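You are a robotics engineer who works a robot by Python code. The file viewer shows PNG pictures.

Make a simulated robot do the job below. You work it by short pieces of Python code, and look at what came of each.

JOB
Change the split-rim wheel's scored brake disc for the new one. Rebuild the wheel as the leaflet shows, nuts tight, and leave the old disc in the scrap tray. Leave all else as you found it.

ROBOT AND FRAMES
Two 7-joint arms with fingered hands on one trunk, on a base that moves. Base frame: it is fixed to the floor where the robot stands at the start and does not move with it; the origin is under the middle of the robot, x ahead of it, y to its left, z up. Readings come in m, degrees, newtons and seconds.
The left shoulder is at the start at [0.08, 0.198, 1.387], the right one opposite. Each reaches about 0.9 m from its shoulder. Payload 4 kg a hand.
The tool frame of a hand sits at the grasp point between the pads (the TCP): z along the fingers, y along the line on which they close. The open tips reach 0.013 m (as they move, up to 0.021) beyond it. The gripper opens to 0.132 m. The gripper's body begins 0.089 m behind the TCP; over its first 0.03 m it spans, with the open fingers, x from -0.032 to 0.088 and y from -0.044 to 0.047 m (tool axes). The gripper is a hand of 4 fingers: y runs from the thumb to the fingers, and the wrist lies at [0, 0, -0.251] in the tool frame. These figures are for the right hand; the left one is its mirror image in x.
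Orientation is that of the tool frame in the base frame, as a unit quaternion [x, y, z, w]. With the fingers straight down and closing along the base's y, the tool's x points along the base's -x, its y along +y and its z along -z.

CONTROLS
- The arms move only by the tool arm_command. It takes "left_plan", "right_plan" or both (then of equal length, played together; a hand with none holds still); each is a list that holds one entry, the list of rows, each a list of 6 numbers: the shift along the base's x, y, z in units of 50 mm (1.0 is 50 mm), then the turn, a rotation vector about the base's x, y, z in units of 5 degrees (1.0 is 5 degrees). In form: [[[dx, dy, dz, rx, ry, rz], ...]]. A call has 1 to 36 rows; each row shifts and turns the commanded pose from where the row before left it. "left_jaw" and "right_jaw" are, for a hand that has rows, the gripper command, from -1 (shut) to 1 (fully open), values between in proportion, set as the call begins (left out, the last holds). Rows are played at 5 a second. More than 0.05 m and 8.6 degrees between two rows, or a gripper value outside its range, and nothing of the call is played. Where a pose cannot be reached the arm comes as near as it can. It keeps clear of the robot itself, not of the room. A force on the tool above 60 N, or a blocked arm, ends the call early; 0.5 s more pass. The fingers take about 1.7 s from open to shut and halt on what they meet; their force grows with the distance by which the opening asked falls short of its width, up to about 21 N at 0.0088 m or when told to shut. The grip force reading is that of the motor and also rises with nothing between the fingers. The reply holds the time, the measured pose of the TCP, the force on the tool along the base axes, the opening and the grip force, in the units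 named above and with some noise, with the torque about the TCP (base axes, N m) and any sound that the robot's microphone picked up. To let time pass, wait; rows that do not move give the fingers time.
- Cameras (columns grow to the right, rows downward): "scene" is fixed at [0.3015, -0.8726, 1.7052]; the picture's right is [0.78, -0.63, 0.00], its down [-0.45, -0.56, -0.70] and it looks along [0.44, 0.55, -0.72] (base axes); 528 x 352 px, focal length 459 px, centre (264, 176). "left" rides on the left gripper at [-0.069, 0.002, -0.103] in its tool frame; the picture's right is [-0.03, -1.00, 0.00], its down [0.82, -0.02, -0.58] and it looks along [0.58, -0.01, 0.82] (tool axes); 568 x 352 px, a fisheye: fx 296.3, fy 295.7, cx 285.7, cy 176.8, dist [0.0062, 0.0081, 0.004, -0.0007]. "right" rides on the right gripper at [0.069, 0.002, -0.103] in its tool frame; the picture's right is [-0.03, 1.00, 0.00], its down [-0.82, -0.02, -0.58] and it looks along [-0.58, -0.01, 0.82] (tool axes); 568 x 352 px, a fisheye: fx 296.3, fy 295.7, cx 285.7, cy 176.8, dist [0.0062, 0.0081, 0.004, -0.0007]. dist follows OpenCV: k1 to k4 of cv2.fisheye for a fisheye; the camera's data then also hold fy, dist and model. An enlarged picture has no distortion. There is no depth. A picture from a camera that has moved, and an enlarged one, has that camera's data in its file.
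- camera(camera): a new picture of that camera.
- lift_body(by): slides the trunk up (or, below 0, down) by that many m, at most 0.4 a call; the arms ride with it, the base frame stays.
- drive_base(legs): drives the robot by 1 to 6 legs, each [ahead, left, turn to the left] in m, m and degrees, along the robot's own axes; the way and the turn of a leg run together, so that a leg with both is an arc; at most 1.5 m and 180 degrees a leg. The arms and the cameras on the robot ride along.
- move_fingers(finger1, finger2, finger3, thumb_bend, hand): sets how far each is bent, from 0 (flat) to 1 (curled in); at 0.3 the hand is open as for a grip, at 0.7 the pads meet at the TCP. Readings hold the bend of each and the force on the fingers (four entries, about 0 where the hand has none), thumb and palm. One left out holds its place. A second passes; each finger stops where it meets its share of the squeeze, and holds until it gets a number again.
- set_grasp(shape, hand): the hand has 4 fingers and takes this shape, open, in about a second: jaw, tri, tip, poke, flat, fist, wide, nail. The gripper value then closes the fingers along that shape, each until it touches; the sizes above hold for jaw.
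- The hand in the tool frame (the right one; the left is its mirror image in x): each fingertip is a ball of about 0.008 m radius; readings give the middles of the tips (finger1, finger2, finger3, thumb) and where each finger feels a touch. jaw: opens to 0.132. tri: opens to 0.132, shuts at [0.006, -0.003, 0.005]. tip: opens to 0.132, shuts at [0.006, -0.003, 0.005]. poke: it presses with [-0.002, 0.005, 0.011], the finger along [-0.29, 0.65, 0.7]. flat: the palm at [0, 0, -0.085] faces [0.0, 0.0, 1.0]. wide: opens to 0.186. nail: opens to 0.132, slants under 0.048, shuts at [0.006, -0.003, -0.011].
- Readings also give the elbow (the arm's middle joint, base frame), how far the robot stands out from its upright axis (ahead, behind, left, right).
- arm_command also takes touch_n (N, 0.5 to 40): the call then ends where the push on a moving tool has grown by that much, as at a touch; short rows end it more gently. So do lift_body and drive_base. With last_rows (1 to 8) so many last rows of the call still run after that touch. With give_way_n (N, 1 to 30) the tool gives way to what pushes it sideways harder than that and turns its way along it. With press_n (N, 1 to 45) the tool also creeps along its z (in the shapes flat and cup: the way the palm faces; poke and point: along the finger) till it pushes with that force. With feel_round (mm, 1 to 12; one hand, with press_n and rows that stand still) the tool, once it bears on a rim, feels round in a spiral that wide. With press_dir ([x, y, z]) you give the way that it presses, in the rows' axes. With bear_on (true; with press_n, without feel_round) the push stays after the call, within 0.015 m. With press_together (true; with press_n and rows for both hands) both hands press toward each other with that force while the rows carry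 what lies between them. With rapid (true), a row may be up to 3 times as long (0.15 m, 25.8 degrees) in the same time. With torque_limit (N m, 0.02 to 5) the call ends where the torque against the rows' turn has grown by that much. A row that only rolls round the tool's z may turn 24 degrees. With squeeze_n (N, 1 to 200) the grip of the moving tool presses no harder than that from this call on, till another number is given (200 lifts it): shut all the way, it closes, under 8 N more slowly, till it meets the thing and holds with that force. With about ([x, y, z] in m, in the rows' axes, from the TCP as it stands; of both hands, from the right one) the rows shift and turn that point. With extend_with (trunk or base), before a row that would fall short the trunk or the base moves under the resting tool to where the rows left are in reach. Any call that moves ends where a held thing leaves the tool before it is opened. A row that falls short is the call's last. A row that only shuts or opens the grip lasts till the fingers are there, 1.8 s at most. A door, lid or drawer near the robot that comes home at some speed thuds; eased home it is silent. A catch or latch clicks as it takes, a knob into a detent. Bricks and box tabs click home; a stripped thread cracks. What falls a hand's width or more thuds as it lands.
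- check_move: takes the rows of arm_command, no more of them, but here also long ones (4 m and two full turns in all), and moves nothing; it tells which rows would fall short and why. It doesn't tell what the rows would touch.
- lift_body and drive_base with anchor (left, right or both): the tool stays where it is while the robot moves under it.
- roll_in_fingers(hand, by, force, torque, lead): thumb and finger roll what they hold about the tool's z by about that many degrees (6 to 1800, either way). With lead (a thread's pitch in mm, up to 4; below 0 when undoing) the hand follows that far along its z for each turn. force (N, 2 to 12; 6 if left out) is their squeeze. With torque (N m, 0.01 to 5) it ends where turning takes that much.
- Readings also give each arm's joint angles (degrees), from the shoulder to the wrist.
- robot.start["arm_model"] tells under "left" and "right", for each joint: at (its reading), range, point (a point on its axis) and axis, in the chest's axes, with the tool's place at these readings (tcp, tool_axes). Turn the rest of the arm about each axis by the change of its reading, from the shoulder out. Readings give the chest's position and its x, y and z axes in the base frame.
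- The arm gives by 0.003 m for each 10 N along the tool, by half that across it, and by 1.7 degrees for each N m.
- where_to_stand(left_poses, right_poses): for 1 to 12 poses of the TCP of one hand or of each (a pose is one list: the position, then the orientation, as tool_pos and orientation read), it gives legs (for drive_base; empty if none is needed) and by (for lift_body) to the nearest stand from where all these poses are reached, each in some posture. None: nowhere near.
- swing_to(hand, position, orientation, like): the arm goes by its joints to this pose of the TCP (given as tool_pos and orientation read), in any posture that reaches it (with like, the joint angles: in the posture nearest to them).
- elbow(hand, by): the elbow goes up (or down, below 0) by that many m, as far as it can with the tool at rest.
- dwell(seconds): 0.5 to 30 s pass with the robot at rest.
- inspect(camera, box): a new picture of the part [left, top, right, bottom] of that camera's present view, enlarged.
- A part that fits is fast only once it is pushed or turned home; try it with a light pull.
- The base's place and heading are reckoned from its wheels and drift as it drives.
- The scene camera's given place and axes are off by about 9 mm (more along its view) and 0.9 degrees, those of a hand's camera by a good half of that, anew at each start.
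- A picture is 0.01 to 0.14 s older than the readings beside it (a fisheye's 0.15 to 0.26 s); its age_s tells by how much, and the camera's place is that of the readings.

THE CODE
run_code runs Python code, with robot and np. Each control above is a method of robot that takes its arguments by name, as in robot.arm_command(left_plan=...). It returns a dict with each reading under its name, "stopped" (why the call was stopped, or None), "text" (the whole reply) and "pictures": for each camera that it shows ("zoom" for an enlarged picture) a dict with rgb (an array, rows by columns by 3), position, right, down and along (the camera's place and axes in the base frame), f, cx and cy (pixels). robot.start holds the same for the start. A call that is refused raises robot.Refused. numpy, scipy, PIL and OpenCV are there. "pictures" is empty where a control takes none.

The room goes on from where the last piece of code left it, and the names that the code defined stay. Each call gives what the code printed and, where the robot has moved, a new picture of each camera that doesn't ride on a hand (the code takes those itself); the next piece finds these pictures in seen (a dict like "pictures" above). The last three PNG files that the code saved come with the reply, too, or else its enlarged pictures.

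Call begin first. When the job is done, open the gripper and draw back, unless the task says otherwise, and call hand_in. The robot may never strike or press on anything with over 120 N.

Request:
begin()

```text
The code runs in /workdir/runs/start0.
clock: 0.0
left_tool_pos: [0.3702, 0.1155, 1.0219]
left_orientation: [0.0, 1.0, 0.0, 0.0]
left_wrist_force: [-0.4, -0.1, -0.2]
left_moment: [-0.01, 0.0, 0.0]
left_finger_gap: 0.132
left_grip_force: 0.1
left_shape: jaw
left_bend: [0.3, 0.3, 0.3, 0.3]
left_finger forces: [0.0, 0.0, 0.0, 0.1, 0.0, 0.0]
left_fingertips: [[-0.0179, 0.074, 0.0049], [0.0181, 0.0743, 0.0045], [0.0183, -0.0732, 0.0055], [-0.0178, -0.0748, 0.0051]]
left_joint angles: [-15.8, -47.5, 88.0, 76.2, 110.3, 159.1, -143.9]
left_elbow: [0.0918, 0.1932, 1.1704]
right_tool_pos: [0.344, -0.1804, 1.0475]
right_orientation: [0.0, 1.0, 0.0, 0.002]
right_wrist_force: [0.5, -0.6, -1.3]
right_moment: [0.02, 0.04, -0.04]
right_finger_gap: 0.1317
right_grip_force: 0.1
right_shape: jaw
right_bend: [0.3, 0.3, 0.3, 0.3]
right_finger forces: [0.0, 0.0, 0.1, 0.0, 0.1, 0.1]
right_fingertips: [[0.0176, 0.0738, 0.0054], [-0.018, 0.0741, 0.0051], [-0.0179, -0.0732, 0.0044], [0.0181, -0.0741, 0.0043]]
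right_joint angles: [-3.6, -61.2, 95.1, 84.4, 105.8, 163.9, 19.4]
right_elbow: [0.0581, -0.2006, 1.1836]
trunk travel left (down, up): [-0.796, 0.044]
robot x, y, heading: [-0.0026, -0.0018, 0.1]
stands out: [0.466, 0.275, 0.298, 0.275]
chest position: [0.0001, 0.0004, 1.3853]
chest axes: [[1.0, 0.0, -0.0008], [0.0, 1.0, 0.0001], [0.0008, -0.0001, 1.0]]
at 0 s; pictures: scene
```

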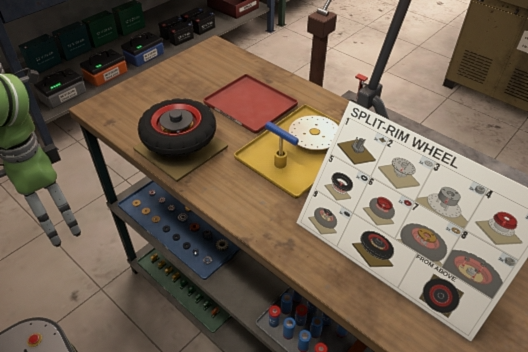

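```python
from PIL import Image
import os
print(os.getcwd())
print(robot.start.keys())
def save(p,name,scale=1):
    im=Image.fromarray(np.asarray(p['rgb']).astype(np.uint8))
    if scale!=1: im=im.resize((int(im.width*scale),int(im.height*scale)),Image.LANCZOS)
    im.save(name)
r=robot.inspect(camera='scene',box=[290,90,528,345]); print(r['text']); save(r['pictures']['zoom'],'a.png')
r=robot.inspect(camera='scene',box=[120,80,240,190]); save(r['pictures']['zoom'],'b.png')
r=robot.inspect(camera='scene',box=[200,65,350,200]); save(r['pictures']['zoom'],'c.png')
print({k:v for k,v in r['pictures']['zoom'].items() if k!='rgb'}, r['pictures']['zoom']['rgb'].shape)
print(robot.start['arm_model'])
```

```text
/workdir/runs/start0
dict_keys(['stopped', 'text', 'clock', 'left_tool_pos', 'left_orientation', 'left_wrist_force', 'left_moment', 'left_finger_gap', 'left_grip_force', 'left_shape', 'left_bend', 'left_finger forces', 'left_fingertips', 'left_joint angles', 'left_elbow', 'right_tool_pos', 'right_orientation', 'right_wrist_force', 'right_moment', 'right_finger_gap', 'right_grip_force', 'right_shape', 'right_bend', 'right_finger forces', 'right_fingertips', 'right_joint angles', 'right_elbow', 'trunk travel left (down, up)', 'robot x, y, heading', 'stands out', 'chest position', 'chest axes', 'pictures', 'arm_model'])
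1.38 times; it has an f, cx and cy of its own
{'position': array([ 0.3015, -0.8726,  1.7052]), 'right': array([ 0.7799, -0.626 ,  0.    ]), 'down': array([-0.4477, -0.5578, -0.6989]), 'along': array([ 0.4375,  0.545 , -0.7152]), 'f': 1196.8, 'cx': 235.3, 'cy': 289.4, 'age_s': 0.041} (352, 528, 3)
{'left': {'at': [-15.81, -47.47, 88.01, 76.22, 110.29, 159.05, -143.9], 'range': [[-107.0, 107.0], [-66.0, 124.0], [-26.0, 95.0], [2.0, 147.0], [-164.0, 164.0], [-164.0, 164.0], [-172.0, 172.0]], 'point': [[0.0788, 0.1977, 0.1002], [0.0789, 0.1977, 0.0002], [-0.0401, 0.2314, -0.1134], [0.0913, 0.1942, -0.2175], [0.1908, 0.166, -0.2057], [0.369, 0.1156, -0.1121], [0.3691, 0.1155, -0.1821]], 'axis': [[-0.0008, 0.0001, 1.0], [-0.2724, -0.9622, -0.0001], [-0.2724, -0.9622, -0.0001], [-0.2724, -0.9622, -0.0001], [-0.8588, 0.2432, -0.451], [-0.7002, 0.5103, 0.4994], [-0.0009, 0.0003, 1.0]], 'slides': [False, False, False, False, False, False, False], 'tcp': [0.3692, 0.1155, -0.3634], 'tool_axes': [[-1.0, -0.0002, -0.0009], [-0.0002, 1.0, -0.0003], [0.0009, -0.0003, -1.0]]}, 'right': {'at': [-3.58, -61.21, 95.11, 84.38, 105.82, 163.86, 19.41], 'range': [[-107.0, 107.0], [-66.0, 124.0], [-26.0, 95.0], [2.0, 147.0], [-164.0, 164.0], [-164.0, 164.0], [-172.0, 172.0]], 'point': [[0.0788, -0.1974, 0.1003], [0.0789, -0.1974, 0.0002], [-0.068, -0.2066, -0.0808], [0.0555, -0.1989, -0.2], [0.1583, -0.1924, -0.1853], [0.3406, -0.181, -0.0869], [0.341, -0.181, -0.1569]], 'axis': [[0.0008, -0.0001, -1.0], [0.0625, -0.998, 0.0002], [0.0625, -0.998, 0.0002], [0.0625, -0.998, 0.0002], [0.8785, 0.0551, 0.4746], [0.8192, 0.2878, -0.496], [0.005, 0.0001, -1.0]], 'slides': [False, False, False, False, False, False, False], 'tcp': [0.3419, -0.181, -0.3382], 'tool_axes': [[-1.0, 0.0, -0.005], [0.0, 1.0, 0.0001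], [0.005, 0.0001, -1.0]]}}
at 0 s; pictures: a.png, b.png, c.png
```

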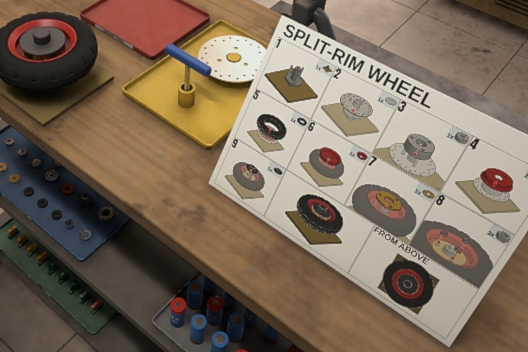

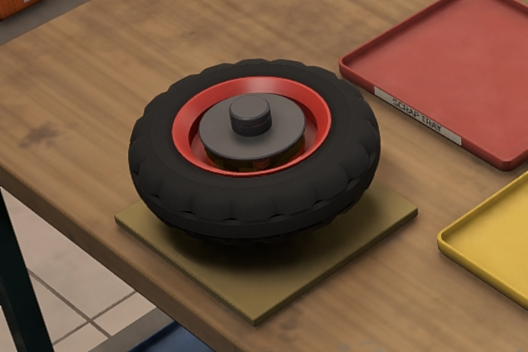

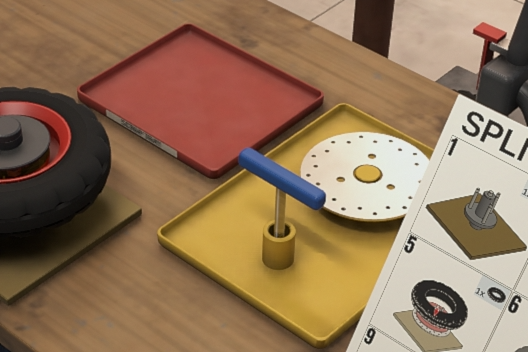

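```python
def zoom(cam,box,name=None,scale=1):
    r=robot.inspect(camera=cam,box=box); p=r['pictures']['zoom']
    if name: save(p,name,scale)
    return p
def grid(ps,name,cols=2,scale=1):
    h,w=ps[0]['rgb'].shape[:2]
    rows=(len(ps)+cols-1)//cols
    A=np.zeros((rows*h,cols*w,3),np.uint8)
    for i,p in enumerate(ps):
        a=p['rgb'][:h,:w]
        A[(i//cols)*h:(i//cols)*h+a.shape[0],(i%cols)*w:(i%cols)*w+a.shape[1]]=a
    im=Image.fromarray(A)
    if scale!=1: im=im.resize((int(im.width*scale),int(im.height*scale)),Image.LANCZOS)
    im.save(name)
def bx(cx,cy,w=88): 
    h=w*2/3
    return [int(cx-w/2),int(cy-h/2),int(cx+w/2),int(cy+h/2)]
cs=[(360,147),(405,170),(452,197),(484,222),(342,183),(382,208),(428,238),(474,266),(326,216),(374,246),(441,288)]
ps=[zoom('scene',bx(*c)) for c in cs]
grid(ps[:4],'a.png',scale=1.4);grid(ps[4:8],'b.png',scale=1.4);grid(ps[8:],'c.png',scale=1.4)
```

```text
at 0 s; pictures: a.png, b.png, c.png
```

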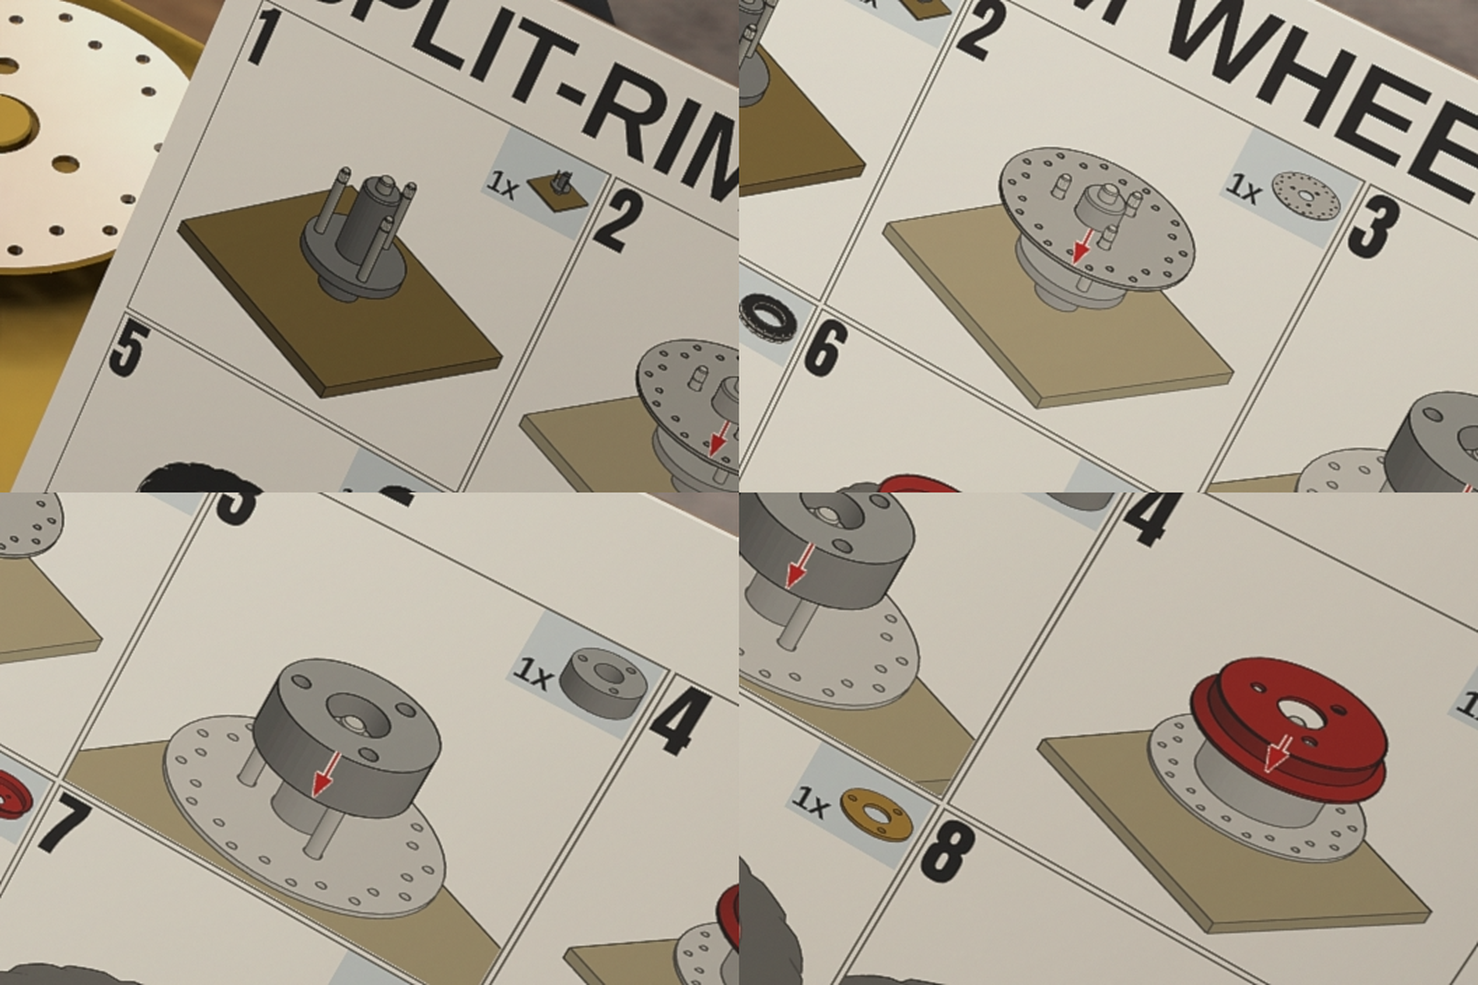

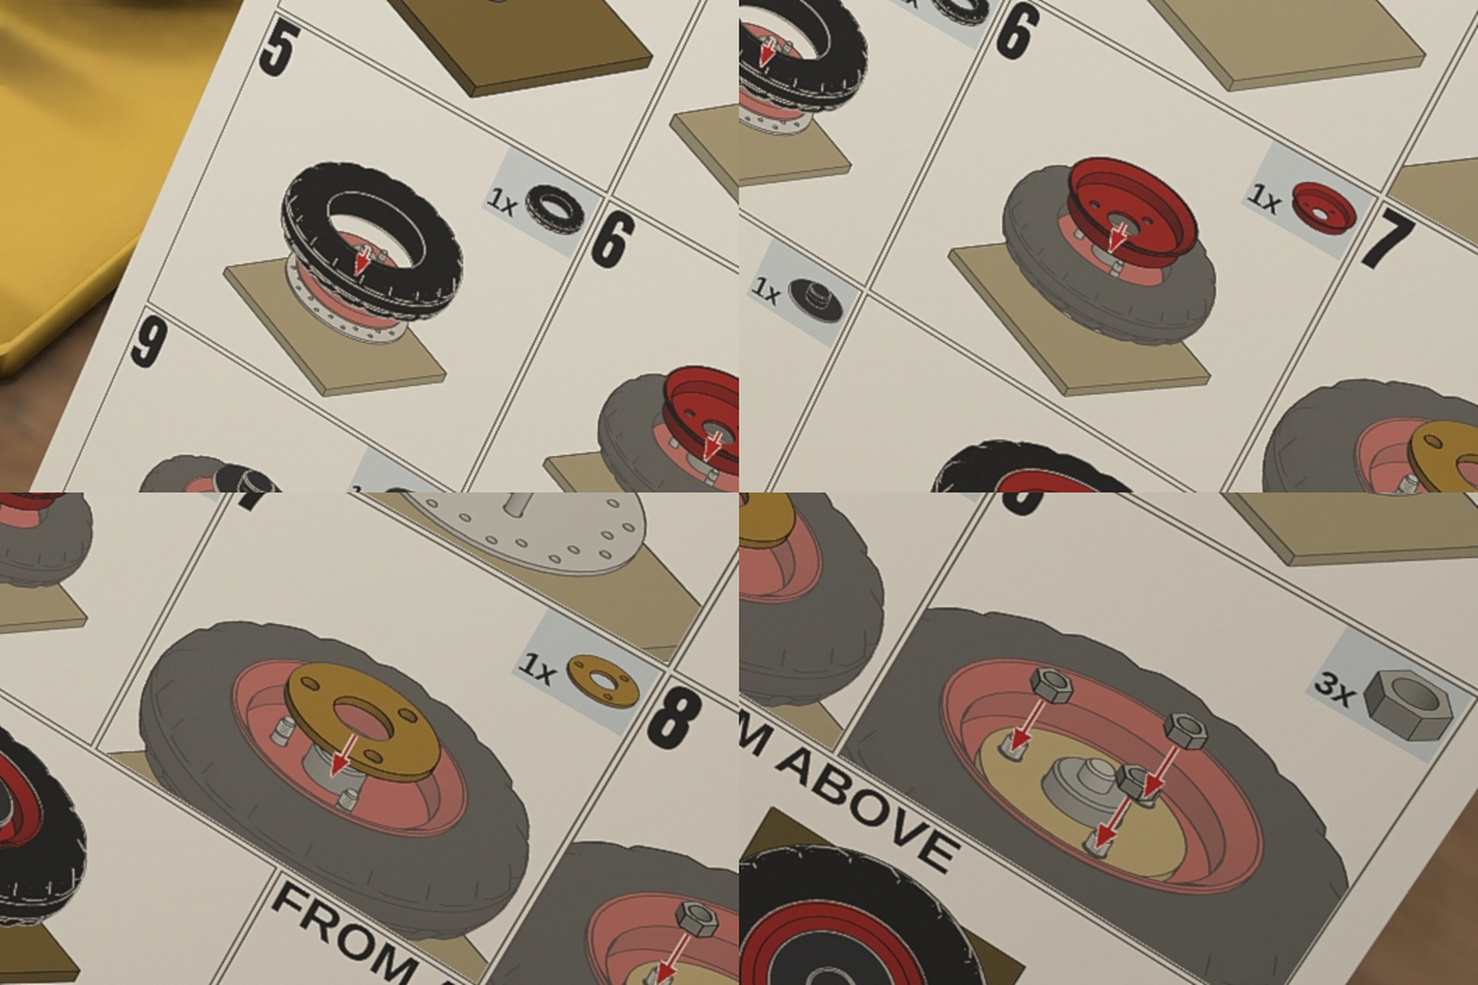

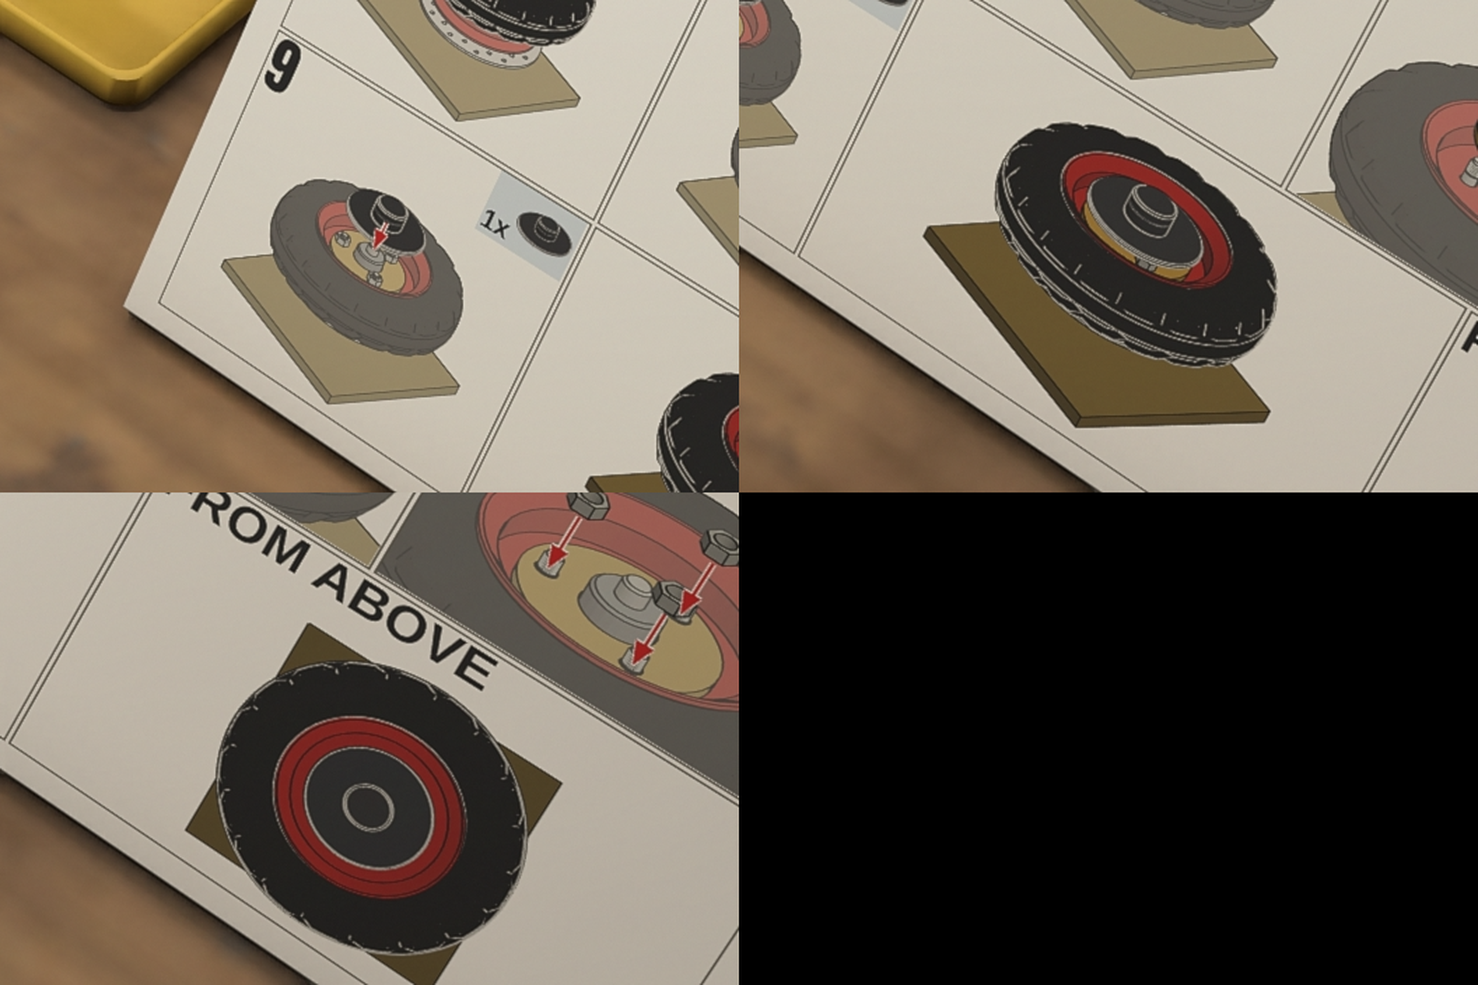

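```python
import time
L=robot.camera(camera='left'); R=robot.camera(camera='right')
print(L['text']); 
pl=L['pictures']['left']; pr=R['pictures']['right']
print({k:v for k,v in pl.items() if k!='rgb'})
grid([pl,pr],'a.png',cols=1,scale=1.5)
S=robot.camera(camera='scene')['pictures']['scene']; save(S,'b.png',2.5)
print({k:v for k,v in S.items() if k!='rgb'})
```

```text
taken
{'position': array([0.4398, 0.1171, 1.1261]), 'right': array([ 2.560e-02, -9.997e-01, -4.000e-04]), 'down': array([-0.817 , -0.0212,  0.5763]), 'along': array([-0.5761, -0.0144, -0.8173]), 'f': 296.3, 'cx': 285.7, 'cy': 176.8, 'fy': 295.7, 'dist': array([ 0.0062,  0.0081,  0.004 , -0.0007]), 'model': 'fisheye', 'age_s': 0.232}
{'position': array([ 0.3015, -0.8726,  1.7052]), 'right': array([ 0.7799, -0.626 ,  0.    ]), 'down': array([-0.4477, -0.5578, -0.6989]), 'along': array([ 0.4375,  0.545 , -0.7152]), 'f': 459.0, 'cx': 264.0, 'cy': 176.0, 'age_s': 0.041}
at 0 s; pictures: a.png, b.png
```

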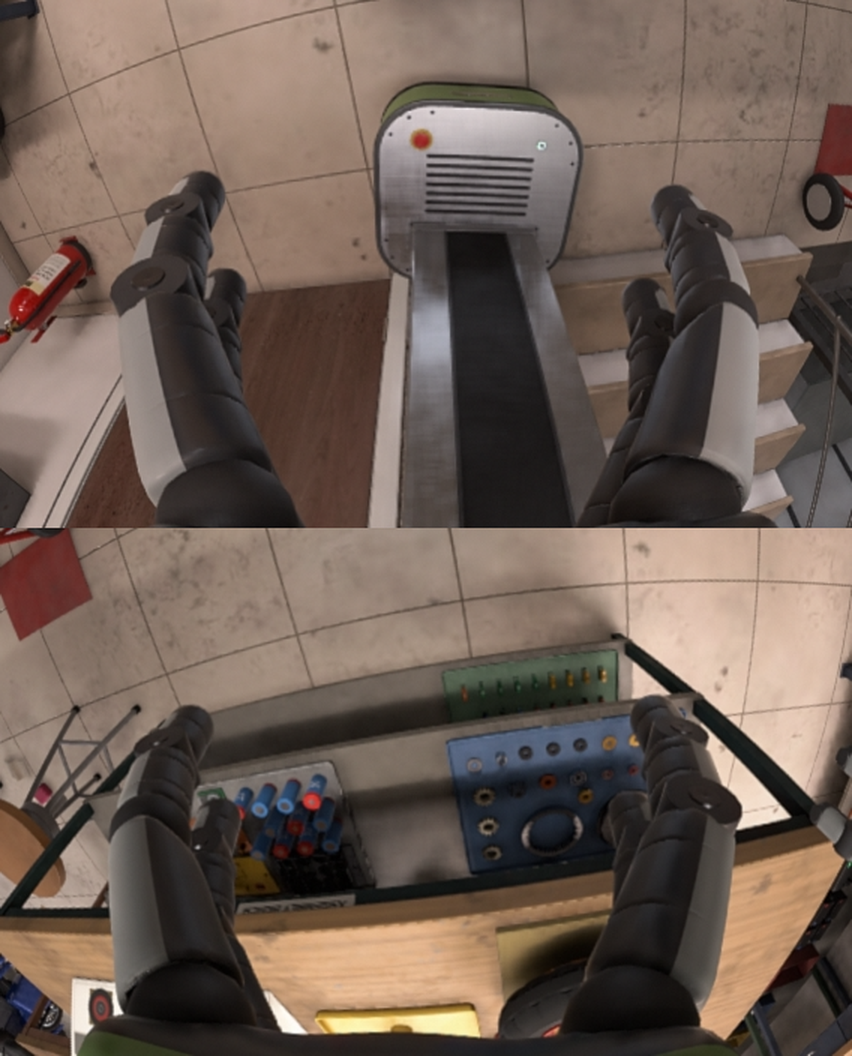

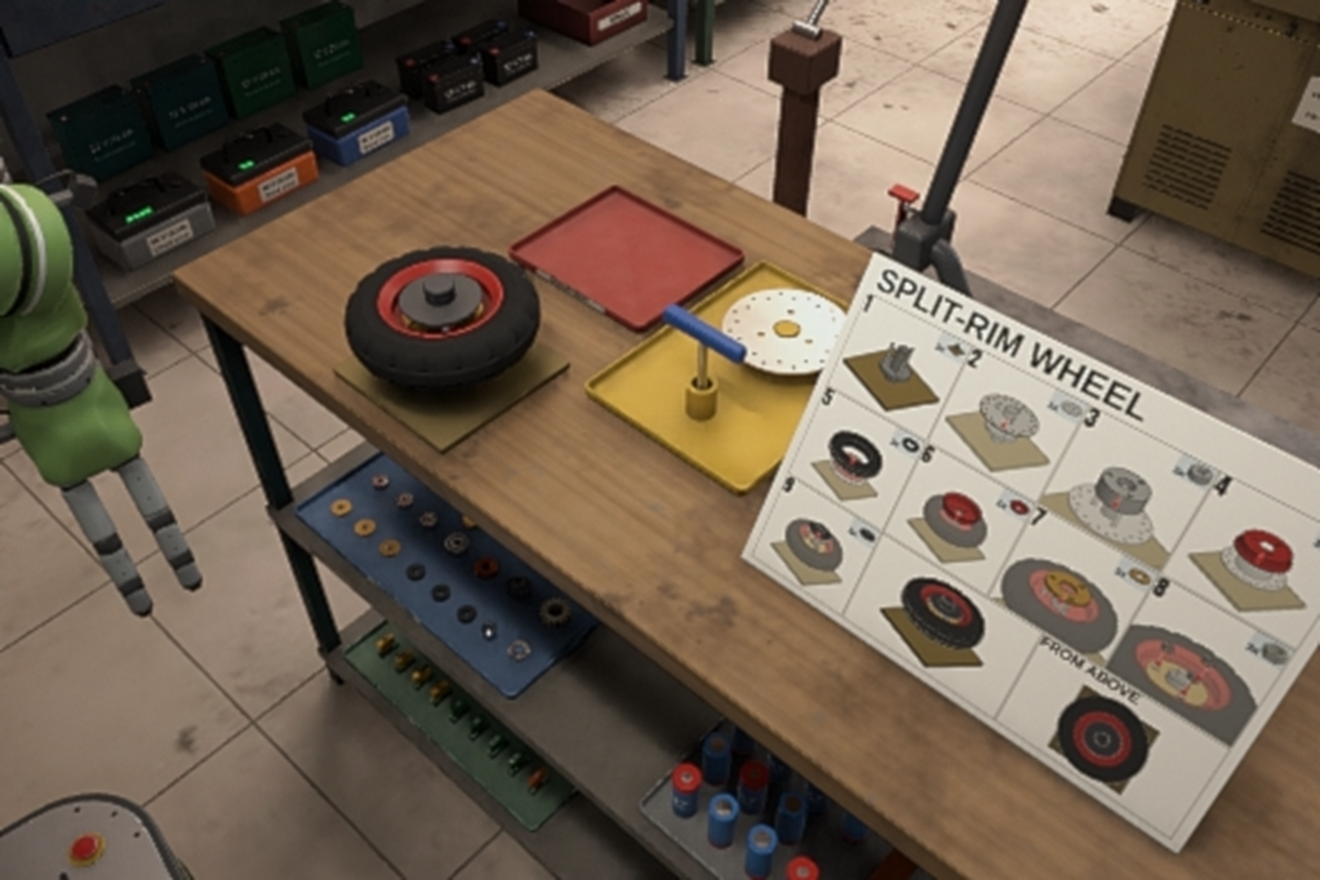

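```python
import cv2
from scipy.spatial.transform import Rotation as Rot
from scipy.optimize import least_squares
np.set_printoptions(precision=4,suppress=True,linewidth=160)
def camR(p): return np.stack([p['right'],p['down'],p['along']],1)
def ray(p,u,v):
    x=(u-p['cx'])/p['f']; y=(v-p['cy'])/p.get('fy',p['f'])
    if p.get('model')=='fisheye':
        k=p['dist']; td=np.hypot(x,y); t=td
        for _ in range(12):
            t=td/(1+k[0]*t**2+k[1]*t**4+k[2]*t**6+k[3]*t**8)
        d=np.array([np.sin(t)*x/max(td,1e-9),np.sin(t)*y/max(td,1e-9),np.cos(t)])
    else: d=np.array([x,y,1.])
    d=camR(p)@d
    return d/np.linalg.norm(d)
def proj(p,X):
    X=np.atleast_2d(X); c=(X-p['position'])@camR(p)
    if p.get('model')=='fisheye':
        k=p['dist']; r=np.hypot(c[:,0],c[:,1]); t=np.arctan2(r,c[:,2])
        td=t*(1+k[0]*t**2+k[1]*t**4+k[2]*t**6+k[3]*t**8)
        xy=c[:,:2]*(td/np.maximum(r,1e-9))[:,None]
    else: xy=c[:,:2]/c[:,2:3]
    return np.stack([xy[:,0]*p['f']+p['cx'],xy[:,1]*p.get('fy',p['f'])+p['cy']],1)
def onz(p,u,v,z):
    d=ray(p,u,v); return p['position']+d*(z-p['position'][2])/d[2]
def tri(obs):
    A=np.zeros((3,3));b=np.zeros(3)
    for p,u,v in obs:
        d=ray(p,u,v);M=np.eye(3)-np.outer(d,d);A+=M;b+=M@p['position']
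    X=np.linalg.solve(A,b)
    return X,[float(np.linalg.norm(np.cross(X-p['position'],ray(p,u,v)))) for p,u,v in obs]
print(tri([(S,177.2,179.6),(pr,331,266.7)]))
print(tri([(S,70,109),(pr,556,207)]))
zt=0.79
for n,(u,v) in dict(tFL=(175,273),tBL=(540,90),tF=(960,879),plFR=(443,447),plFL=(335,368),plBR=(568,365),red1=(510,252),red2=(615,186),red3=(745,255),red4=(640,328),y1=(586,388),y2=(763,264),y4=(741,490),leafL=(742,556),leafR=(1178,852),disc=(787,328),wr=(701,412)).items():
    print(n,onz(S,u/2.5,v/2.5,zt))
```

```text
(array([ 0.6275, -0.1229,  0.8859]), [0.0004305535240839339, 0.000430553524083881])
(array([0.5271, 0.2649, 0.906 ]), [0.013773650372264959, 0.013773650372264941])
tFL [0.5596 0.4562 0.79  ]
tBL [1.1993 0.5504 0.79  ]
tF [ 0.7394 -0.7162  0.79  ]
plFR [ 0.6669 -0.0331  0.79  ]
plFL [0.6351 0.1598 0.79  ]
plBR [ 0.8541 -0.0092  0.79  ]
red1 [0.9245 0.2217 0.79  ]
red2 [1.1277 0.259  0.79  ]
red3 [1.1634 0.0214 0.79  ]
red4 [ 0.963  -0.0092  0.79  ]
y1 [ 0.8471 -0.055   0.79  ]
y2 [ 1.1688 -0.008   0.79  ]
y4 [ 0.8821 -0.2877  0.79  ]
leafL [ 0.8232 -0.3557  0.79  ]
leafR [ 0.8972 -0.8137  0.79  ]
disc [ 1.1043 -0.1227  0.79  ]
wr [ 0.9259 -0.1696  0.79  ]
at 0 s; pictures: none, as the robot has not moved
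```

```python
zt=0.882
for n,(u,v) in dict(tFL=(175,273),tBL=(540,90),tF=(960,879),plFR=(443,447),plFL=(335,368),plBR=(568,365),red1=(510,252),red2=(615,186),red3=(745,255),red4=(640,328),y1=(586,388),y2=(763,264),y4=(741,490),leafL=(742,556),leafR=(1178,852),disc=(787,328),wr=(701,412)).items():
    print(n,onz(S,u/2.5,v/2.5,zt))
ST=dict(robot.start)
def upd(r):
    for k,v in r.items():
        if k not in('pictures',): ST[k]=v
    return r
def pos(h): return np.array(ST[h+'_tool_pos'],float)
def ori(h): return Rot.from_quat(ST[h+'_orientation'])
DOWN=Rot.from_quat([0,1,0,0])
def Rz(a): return Rot.from_euler('z',a,degrees=True)
def Ry(a): return Rot.from_euler('y',a,degrees=True)
def Rx(a): return Rot.from_euler('x',a,degrees=True)
def yaw(a): return Rz(a)*DOWN
def getyaw(h):
    y=ori(h).apply([0,1,0]); return np.degrees(np.arctan2(-y[0],y[1]))
def brief(h,r=None):
    z=ori(h).apply([0,0,1])
    s=f"{h[0]} t={ST['clock']} p={pos(h)} yaw={getyaw(h):.1f} z={np.round(z,3)} F={ST[h+'_wrist_force']} M={ST[h+'_moment']} gap={ST[h+'_finger_gap']} g={ST[h+'_grip_force']} ff={ST[h+'_finger forces']}"
    if r is not None:
        if r.get('stopped'): s+=' STOP:'+str(r['stopped'])
        ex=[l for l in r['text'].split('\n') if not(l.startswith(('left_','right_','clock','trunk travel','robot x','stands out','chest')))]
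        if ex: s+=' | '+' / '.join(ex)
    print(s)
def rows(dp,rv,step=0.03,rstep=6,n=None):
    dp=np.array(dp,float);rv=np.array(rv,float)
    if n is None: n=max(1,int(np.ceil(max(np.linalg.norm(dp)/step,np.linalg.norm(rv)/rstep)-1e-9)))
    return [list(map(float,np.r_[dp/n/0.05,rv/n/5]))]*n
def cmd(h,rs,jaw=None,q=False,**kw):
    r=None
    for i in range(0,len(rs),36):
        a={h+'_plan':[rs[i:i+36]]}
        if jaw is not None: a[h+'_jaw']=float(jaw)
        r=upd(robot.arm_command(**a,**kw))
        if r['stopped']: break
    if not q or r['stopped']: brief(h,r)
    return r
def rel(h,dp,rv=(0,0,0),step=0.03,rstep=6,still=0,**kw):
    return cmd(h,rows(dp,rv,step,rstep)+[[0]*6]*still,**kw)
def goto(h,p=None,R=None,step=0.03,rstep=6,**kw):
    dp=np.zeros(3) if p is None else np.array(p)-pos(h)
    rv=np.zeros(3) if R is None else np.degrees((R*ori(h).inv()).as_rotvec())
    return rel(h,dp,rv,step,rstep,**kw)
def chk(h,p=None,R=None):
    dp=np.zeros(3) if p is None else np.array(p)-pos(h)
    rv=np.zeros(3) if R is None else np.degrees((R*ori(h).inv()).as_rotvec())
    n=min(36,len(rows(dp,rv)))
    print(robot.check_move(**{h+'_plan':[rows(dp,rv,n=n)]})['text'])
def cam(c,name=None,scale=2):
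    p=robot.camera(camera=c)['pictures'][c]
    if name: save(p,name,scale)
    return p
chk('right',[0.52,-0.12,1.2])
chk('right',[0.62,-0.03,1.15])
for xy in [(0.68,-0.03),(0.95,-0.2),(0.95,0.02)]:
    print(robot.where_to_stand(right_poses=[[xy[0],xy[1],0.92,0,1,0,0],[xy[0],xy[1],1.15,0,1,0,0]])['text'])
```

```text
tFL [0.5337 0.3227 0.882 ]
tBL [1.1091 0.4074 0.882 ]
tF [ 0.6954 -0.7319  0.882 ]
plFR [ 0.6302 -0.1175  0.882 ]
plFL [0.6016 0.056  0.882 ]
plBR [ 0.7985 -0.096   0.882 ]
red1 [0.8619 0.1117 0.882 ]
red2 [1.0447 0.1452 0.882 ]
red3 [ 1.0768 -0.0685  0.882 ]
red4 [ 0.8965 -0.096   0.882 ]
y1 [ 0.7923 -0.1372  0.882 ]
y2 [ 1.0816 -0.0949  0.882 ]
y4 [ 0.8237 -0.3465  0.882 ]
leafL [ 0.7708 -0.4076  0.882 ]
leafR [ 0.8373 -0.8197  0.882 ]
disc [ 1.0236 -0.198   0.882 ]
wr [ 0.8631 -0.2403  0.882 ]
right hand would fall short: row 1, 2, 3, 4, 5, 6, 7, 8, 9 (row 1: joint 3, 6 at its end (1 is at the shoulder); short by 0.025 m and 0.0 degrees; no clear posture reaches the last pose from here; it does with the base -0.071 m ahead and 0.071 to the left; it does with the tool turned by [21.0, -21.0, 0.0] degrees about the base axes; with extend_with the robot looks for a place from which the rows are in reach)
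right fingertips at the last pose, as now bent (base frame): [[0.501, -0.047, 1.195], [0.537, -0.047, 1.195], [0.537, -0.195, 1.195], [0.501, -0.195, 1.195]]
right hand would fall short: row 1, 2, 3, 4, 5, 7 (row 1: joint 3, 6 at its end (1 is at the shoulder); short by 0.019 m and 0.0 degrees; another posture of the arm reaches the last pose; with extend_with the robot looks for a place from which the rows are in reach)
right fingertips at the last pose, as now bent (base frame): [[0.601, 0.043, 1.145], [0.637, 0.043, 1.145], [0.637, -0.105, 1.145], [0.601, -0.105, 1.145]]
legs: [[0.15, 0.0, 0.0]]
by: 0.0
legs: [[0.3, -0.075, 0.0], [0.0, 0.0, 30.0]]
by: 0.0
legs: [[0.3, 0.0, 0.0], [0.0, 0.0, 30.0]]
by: 0.0
at 0 s; pictures: scene
```

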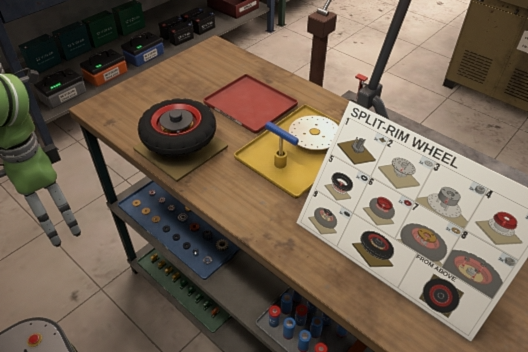

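```python
AM=robot.start['arm_model']
def fk(h,q,all=False):
    m=AM[h]; Rm=np.eye(3); t=np.zeros(3); pts=[]
    for i in range(7):
        ax=np.array(m['axis'][i]); ax=ax/np.linalg.norm(ax); pt=np.array(m['point'][i])
        pts.append(Rm@pt+t)
        Ri=Rot.from_rotvec(ax*np.radians(q[i]-m['at'][i])).as_matrix()
        t=t+Rm@(pt-Ri@pt); Rm=Rm@Ri
    P=Rm@np.array(m['tcp'])+t; A=Rm@np.array(m['tool_axes']).T
    if all: return P,A,np.array(pts)
    return P,A
def ik(h,P,R,q0,margin=3):
    rg=np.array(AM[h]['range']); lo=rg[:,0]+margin; hi=rg[:,1]-margin
    Rm=R.as_matrix()
    def f(q):
        p,A=fk(h,q); return np.r_[(p-P)*10,Rot.from_matrix(A@Rm.T).as_rotvec()]
    s=least_squares(f,np.clip(q0,lo+.1,hi-.1),bounds=(lo,hi),x_scale=30,max_nfev=40)
    return s.x,np.linalg.norm(s.fun)
print(fk('right',ST['right_joint angles']))
rng=np.random.default_rng(0)
t0=time.time()
for x in [0.3,0.4,0.5,0.6,0.7,0.75]:
    out=[]
    for z in [-0.5,-0.45,-0.4,-0.35,-0.3,-0.25,-0.2]:
        q,e=ik('right',np.array([x,-0.197,z]),yaw(0),np.array(ST['right_joint angles']))
        out.append('%.2f'%e)
    print(x,out)
print(time.time()-t0)
for h in ['left','right']:
    m=AM[h]; a=np.array(m['axis']); print([np.degrees(np.arccos(a[i]@a[i+1])) for i in range(3,6)]); pts=np.array(m['point']); print(np.linalg.norm(np.diff(pts,axis=0),axis=1))
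```

```text
(array([ 0.3419, -0.1808, -0.3381]), array([[-1.    , -0.    ,  0.0052],
       [-0.    ,  1.    ,  0.0004],
       [-0.0052,  0.0004, -1.    ]]))
0.3 ['0.19', '0.04', '0.01', '0.08', '0.25', '0.41', '0.57']
0.4 ['0.00', '0.00', '0.05', '0.00', '0.16', '0.32', '0.47']
0.5 ['0.00', '0.07', '0.00', '0.04', '0.05', '0.22', '0.39']
0.6 ['0.73', '0.00', '0.31', '0.02', '0.10', '0.00', '0.33']
0.7 ['0.88', '0.72', '0.00', '0.00', '0.32', '0.25', '0.03']
0.75 ['0.29', '0.92', '0.77', '0.12', '0.10', '0.57', '0.10']
7.44480562210083
[np.float64(90.00142208124767), np.float64(59.98628287106653), np.float64(59.987874213500255)]
[0.1    0.1679 0.1717 0.1041 0.2075 0.07  ]
[np.float64(89.99934854698692), np.float64(59.9918369091438), np.float64(59.991744278225674)]
[0.1001 0.168  0.1718 0.104  0.2075 0.07  ]
at 0 s; pictures: none, as the robot has not moved
```

```python
m=AM['right']; pts=np.array(m['point']); at=m['at']
e=np.array([np.cos(np.radians(3.58)),np.sin(np.radians(3.58)),0])
def ang(v): return np.degrees(np.arctan2(v@e,-v[2]))
v1=pts[2]-pts[1]; v2=pts[3]-pts[2]; v3=pts[5]-pts[3]
l1,l2,l3=map(np.linalg.norm,(v1,v2,v3)); o1=ang(v1)-at[1]; o2=ang(v2)-at[1]-at[2]; o3=ang(v3)-sum(at[1:4])
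print(l1,l2,l3,o1,o2,o3)
q2,q3,q4=np.meshgrid(np.arange(-64,123,2.),np.arange(-24,94,2.),np.arange(4,146,2.),indexing='ij')
a1=np.radians(q2+o1);a2=np.radians(q2+q3+o2);a3=np.radians(q2+q3+q4+o3)
r_=l1*np.sin(a1)+l2*np.sin(a2)+l3*np.sin(a3); h_=-(l1*np.cos(a1)+l2*np.cos(a2)+l3*np.cos(a3))
ok=(q2+q3+q4)<116
for rr in np.arange(0.15,0.67,0.03):
    mk=ok&(abs(r_-rr)<0.004)
    if mk.any(): print('r %.2f TCP z (chest 1.429 max) from %.3f to %.3f'%(rr,h_[mk].min()-0.251+1.429,h_[mk].max()-0.251+1.429))
```

```text
0.16800372019690518 0.17181437658123958 0.30723611441365417 0.03475098605446192 12.170558955829009 -6.6802316258182515
r 0.15 TCP z (chest 1.429 max) from 0.548 to 1.024
r 0.18 TCP z (chest 1.429 max) from 0.556 to 1.028
r 0.21 TCP z (chest 1.429 max) from 0.565 to 1.039
r 0.24 TCP z (chest 1.429 max) from 0.577 to 1.057
r 0.27 TCP z (chest 1.429 max) from 0.589 to 1.062
r 0.30 TCP z (chest 1.429 max) from 0.603 to 1.061
r 0.33 TCP z (chest 1.429 max) from 0.619 to 1.064
r 0.36 TCP z (chest 1.429 max) from 0.639 to 1.072
r 0.39 TCP z (chest 1.429 max) from 0.659 to 1.083
r 0.42 TCP z (chest 1.429 max) from 0.684 to 1.102
r 0.45 TCP z (chest 1.429 max) from 0.710 to 1.132
r 0.48 TCP z (chest 1.429 max) from 0.742 to 1.181
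r 0.51 TCP z (chest 1.429 max) from 0.777 to 1.210
r 0.54 TCP z (chest 1.429 max) from 0.818 to 1.229
r 0.57 TCP z (chest 1.429 max) from 0.866 to 1.258
r 0.60 TCP z (chest 1.429 max) from 0.927 to 1.419
r 0.63 TCP z (chest 1.429 max) from 1.017 to 1.338
at 0 s; pictures: none, as the robot has not moved
```

```python
r=upd(robot.lift_body(by=0.04)); print(r['stopped'],r['chest position'],r['trunk travel left (down, up)'])
r=upd(robot.drive_base(legs=[[0.16,-0.09,0],[0,0,8.6]])); print(r['text'])
```

```text
None [0.0007, 0.0003, 1.4226] [-0.836, 0.004]
clock: 3.6
left_tool_pos: [0.5112, 0.0796, 1.0634]
left_orientation: [-0.074, 0.997, 0.0, 0.0]
left_wrist_force: [0.1, -0.1, -0.2]
left_moment: [0.01, -0.03, 0.01]
left_finger_gap: 0.132
left_grip_force: 0.0
left_shape: jaw
left_bend: [0.3, 0.3, 0.3, 0.3]
left_finger forces: [0.0, 0.0, 0.0, 0.0, 0.0, 0.0]
left_fingertips: [[-0.0179, 0.074, 0.0049], [0.0181, 0.0743, 0.0045], [0.0183, -0.0732, 0.0055], [-0.0178, -0.0748, 0.0051]]
left_joint angles: [-15.8, -48.1, 89.3, 75.5, 110.1, 159.3, -144.1]
left_elbow: [0.225, 0.1151, 1.2065]
right_tool_pos: [0.5269, -0.2187, 1.0881]
right_orientation: [-0.074, 0.997, 0.0, 0.002]
right_wrist_force: [-0.2, -0.5, 0.4]
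right_moment: [0.01, 0.0, 0.01]
right_finger_gap: 0.1317
right_grip_force: 0.1
right_shape: jaw
right_bend: [0.3, 0.3, 0.3, 0.3]
right_finger forces: [0.0, 0.1, 0.0, 0.0, 0.1, 0.0]
right_fingertips: [[0.0176, 0.0738, 0.0054], [-0.018, 0.0741, 0.0051], [-0.0179, -0.0732, 0.0044], [0.0181, -0.0741, 0.0043]]
right_joint angles: [-3.6, -61.8, 96.2, 83.9, 105.5, 164.2, 19.1]
right_elbow: [0.247, -0.2787, 1.2236]
trunk travel left (down, up): [-0.833, 0.007]
robot x, y, heading: [0.1656, -0.0895, 8.7]
stands out: [0.465, 0.275, 0.299, 0.275]
chest position: [0.1613, -0.0892, 1.4237]
chest axes: [[0.9891, 0.1471, 0.0001], [-0.1471, 0.9891, 0.0002], [-0.0001, -0.0002, 1.0]]
at 4 s; pictures: scene
```

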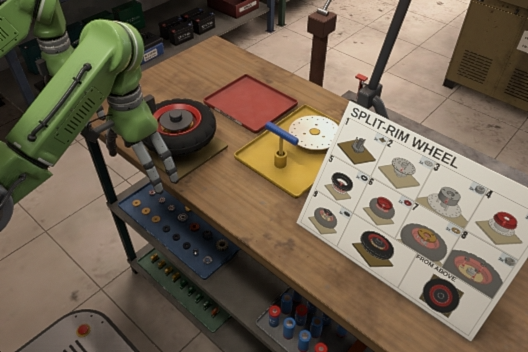

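```python
H=8.6
def look(a,t=35): return Rz(a)*Ry(-t)*DOWN
print(look(0).apply([0,0,1]))
chk('left',[0.58,0.06,1.12],look(0))
```

```text
[ 0.5736  0.     -0.8192]
every row is in reach
left fingertips at the last pose, as now bent (base frame): [[0.597, 0.133, 1.125], [0.567, 0.133, 1.105], [0.567, -0.015, 1.105], [0.597, -0.015, 1.125]]
at 4 s; pictures: scene
```

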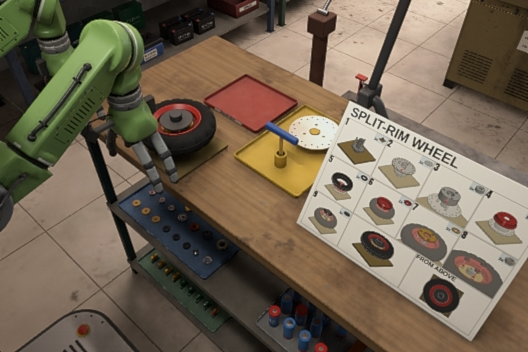

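```python
goto('left',[0.58,0.06,1.12],look(0),still=2)
P1=cam('left','a.png')
goto('left',[0.69,-0.01,1.12],look(0),still=2)
P2=cam('left','b.png')
print(ST['left_joint angles'])
```

```text
l t=6.1 p=[0.5797 0.059  1.1178] yaw=-0.1 z=[ 0.574 -0.001 -0.819] F=[-0.1, -0.5, -0.6] M=[0.0, -0.03, 0.0] gap=0.132 g=0.2 ff=[0.0, 0.1, 0.1, 0.0, 0.0, 0.1] | left joints allow a turn about the tool's z of: [60.0, -310.0]
l t=7.9 p=[ 0.6892 -0.0082  1.1199] yaw=-0.1 z=[ 0.574 -0.001 -0.819] F=[0.1, 0.1, -0.8] M=[0.02, 0.01, -0.03] gap=0.132 g=0.1 ff=[0.0, 0.1, 0.0, 0.0, 0.1, 0.1] | left joints allow a turn about the tool's z of: [60.0, -300.0]
[-29.1, -15.2, 58.2, 86.1, 128.5, 117.9, -113.8]
at 8 s; pictures: scene, a.png, b.png
```

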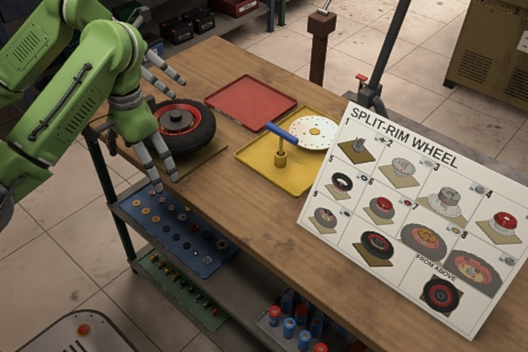

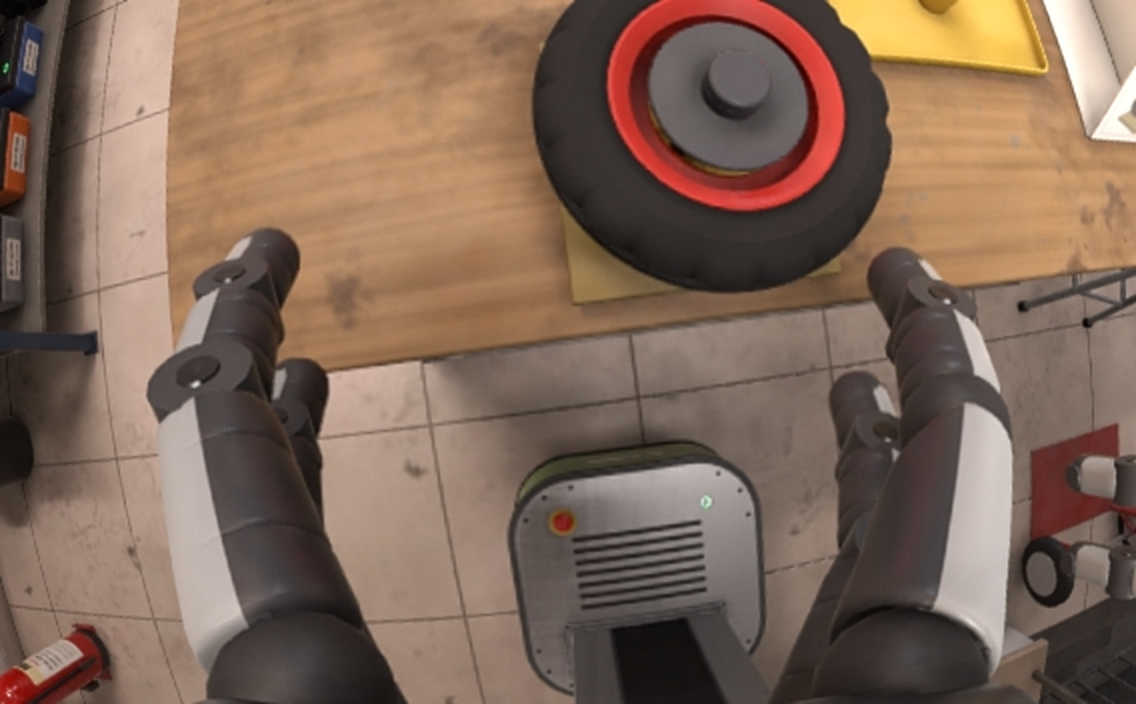

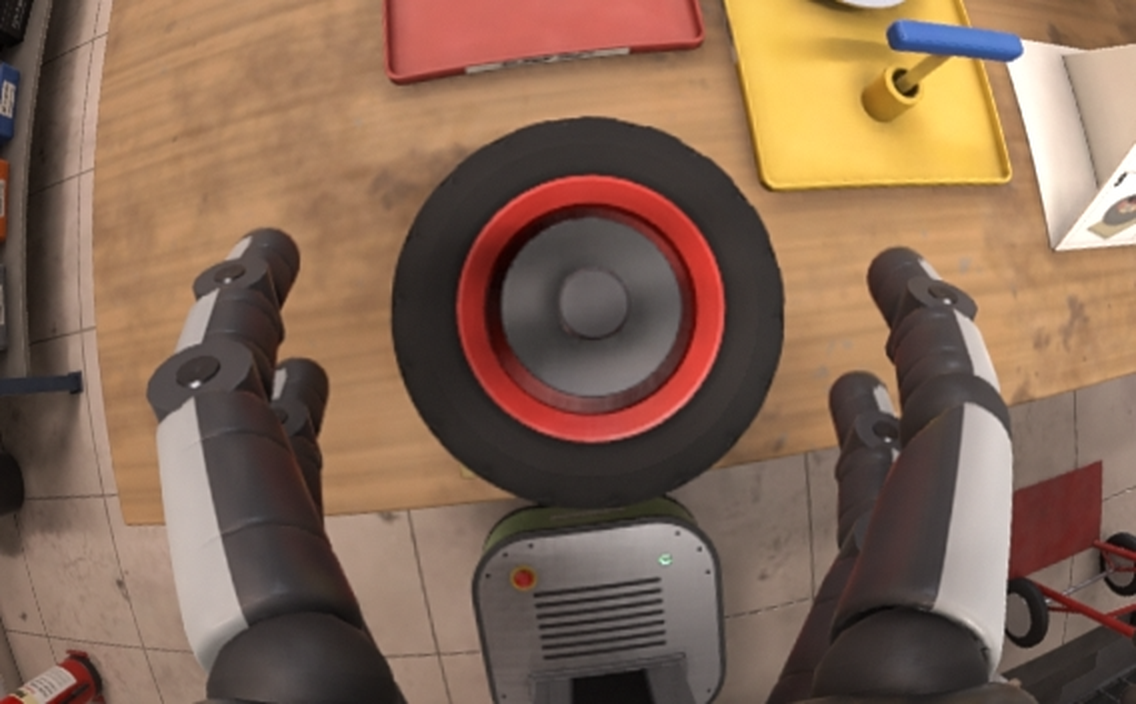

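```python
from scipy.ndimage import map_coordinates, gaussian_filter
def circ(c,r,n=120,a0=0,a1=360):
    a=np.radians(np.linspace(a0,a1,n,endpoint=False)); return np.array(c)+r*np.stack([np.cos(a),np.sin(a),0*a],1)
def rays(p,uv): return np.array([ray(p,u,v) for u,v in uv])
def redmask(p):
    a=p['rgb'].astype(float); return a[...,0]-0.5*(a[...,1]+a[...,2])
def edgepts(p,c,r,ch,sign,w=6,n=120,thr=3,a0=0,a1=360,sig=0.7):
    "search along the radial direction; sign=-1: channel falls going outward"
    A=proj(p,circ(c,r,n,a0,a1)); B=proj(p,circ(c,r*1.01,n,a0,a1))
    T=proj(p,circ(c,r,n,a0+.5,a1+.5))-A; N=np.stack([T[:,1],-T[:,0]],1); N/=np.linalg.norm(N,axis=1)[:,None]
    N*=np.sign(((B-A)*N).sum(1))[:,None]
    g=gaussian_filter(ch,sig); s=np.arange(-w,w+.01,.25); out=[]
    hh,ww=ch.shape
    for a,nn in zip(A,N):
        q=a+s[:,None]*nn
        if q.min()<1 or q[:,0].max()>ww-2 or q[:,1].max()>hh-2: continue
        v=map_coordinates(g,[q[:,1],q[:,0]],order=3 if False else 1); d=gaussian_filter(np.gradient(v,s),2)
        d=np.abs(d) if sign==0 else d*sign
        i=np.argmax(d)
        if d[i]<thr or i<2 or i>len(s)-3: continue
        lo=max(i-4,0);hi=min(i+5,len(s)); wt=np.maximum(d[lo:hi]-0.7*d[i],0)
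        out.append(a+nn*(s[lo:hi]@wt/wt.sum())+0.5)
    return np.array(out).reshape(-1,2)
def onzs(p,D,z): return p['position']+D*((z-p['position'][2])/D[:,2])[:,None]
def fitcirc(obs,c,r,fixz=False,fixr=False):
    Ds=[(p,rays(p,uv)) for p,uv in obs if len(uv)]
    def f(x):
        z=c[2] if fixz else x[2]; rr=r if fixr else x[3]
        return np.concatenate([np.linalg.norm(onzs(p,D,z)[:,:2]-x[:2],axis=1)-rr for p,D in Ds])*1000
    s=least_squares(f,np.r_[c,r],loss='soft_l1',f_scale=0.3,x_scale=0.001)
    x=s.x.copy()
    if fixz:x[2]=c[2]
    if fixr:x[3]=r
    return x[:3],x[3],float(np.median(abs(s.fun)))
X,e=tri([(P1,740/2,80/2),(P2,594/2,302/2)]); print('knob top',X,e)
c=X-[0,0,0.02]; r=0.06
for w in (12,5,3):
    obs=[(p,edgepts(p,c,r,redmask(p),-1,w=w,thr=10)) for p in (P1,P2)]
    c,r,e=fitcirc(obs,c,r); print(c,r,e,[len(o[1]) for o in obs])
RC,RR=c,r
```

```text
knob top [ 0.7088 -0.02    0.9871] [0.001095215014261862, 0.0010952150142620055]
[ 0.7081 -0.0192  0.975 ] 0.06278013893820976 0.37193380413989147 [94, 120]
[ 0.7081 -0.0192  0.9751] 0.0627667269683327 0.40228153015142015 [94, 120]
[ 0.7081 -0.0192  0.9751] 0.06276896935271031 0.3953957418990975 [96, 120]
at 8 s; pictures: none, as the robot has not moved
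```

```python
MO={'left':np.array([-0.069,0.002,-0.103]),'right':np.array([0.069,0.002,-0.103])}
AL={'left':np.array([0.576,-0.014,0.817]),'right':np.array([-0.576,-0.014,0.817])}
def viewpose(h,R,T,d): return np.array(T)-d*R.apply(AL[h])-R.apply(MO[h])
def okmove(h,p,R):
    dp=np.array(p)-pos(h); rv=np.degrees((R*ori(h).inv()).as_rotvec())
    n=min(36,len(rows(dp,rv)))
    t=robot.check_move(**{h+'_plan':[rows(dp,rv,n=n)]})['text']
    return t.startswith('every row'),t
def trygo(h,p,R,**kw):
    ok,t=okmove(h,p,R)
    if not ok: print('SKIP',np.round(p,3),t.split('\n')[0][:260]); return False
    goto(h,p,R,**kw); return True
CV={'left':[P1,P2],'right':[]}
plan=[(look(0,35),(0.05,0.06,0),0.26),(look(0,35),(0.03,-0.08,0),0.24),(look(0,20),(0,0,0),0.21),(look(-35,20),(0,0,0),0.23),(look(0,10),(0,0,0),0.22),
 (Ry(-12)*yaw(45),(0,0,0),0.23),(Ry(-12)*yaw(90),(0,0,0),0.24),(Ry(-12)*yaw(135),(0.02,0,0),0.25),(Ry(-12)*yaw(180),(0.03,0,0),0.25),(Ry(-12)*yaw(90),(0,0.03,0),0.27),(look(0,25),(0,0,0),0.30)]
for R,o,d in plan:
    p=viewpose('left',R,RC+o,d)
    assert p[2]>1.045,p
    if trygo('left',p,R,still=3,q=True):
        CV['left'].append(cam('left')); print(p,ST['left_joint angles'])
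grid(CV['left'][2:],'a.png',cols=3,scale=0.8)
```

```text
[0.7615 0.0424 1.111 ] [-19.1, -3.0, 52.4, 75.8, 138.2, 110.3, -117.1]
[ 0.7414 -0.0978  1.091 ] [-37.8, 2.6, 47.1, 70.3, 129.2, 107.7, -99.3]
[ 0.7335 -0.0183  1.0573] [-25.8, 3.8, 50.6, 62.7, 132.5, 121.2, -115.6]
[ 0.7339 -0.0358  1.0766] [-21.5, 4.0, 55.1, 59.1, 144.8, 123.1, -152.2]
[ 0.7516 -0.0181  1.0606] [-23.6, 17.2, 47.9, 47.5, 130.8, 129.6, -122.7]
[0.7335 0.0265 1.0673] [-19.4, 10.3, 47.9, 60.0, 127.0, 135.3, -85.3]
[0.6874 0.05   1.0658] [-17.5, 0.3, 49.5, 73.8, 119.4, 145.9, -50.3]
[0.6541 0.0328 1.0628] [-21.1, -1.9, 43.7, 85.0, 111.6, 153.6, -9.1]
[ 0.6437 -0.0207  1.0585] [-28.5, 2.4, 34.2, 90.2, 110.5, 153.9, 42.7]
[0.6819 0.0973 1.0897] [-11.4, -5.4, 60.1, 69.3, 120.7, 146.0, -56.2]
[ 0.7421 -0.017   1.1477] [-26.3, 1.3, 66.5, 56.8, 127.8, 125.5, -119.4]
at 33 s; pictures: scene, a.png
```

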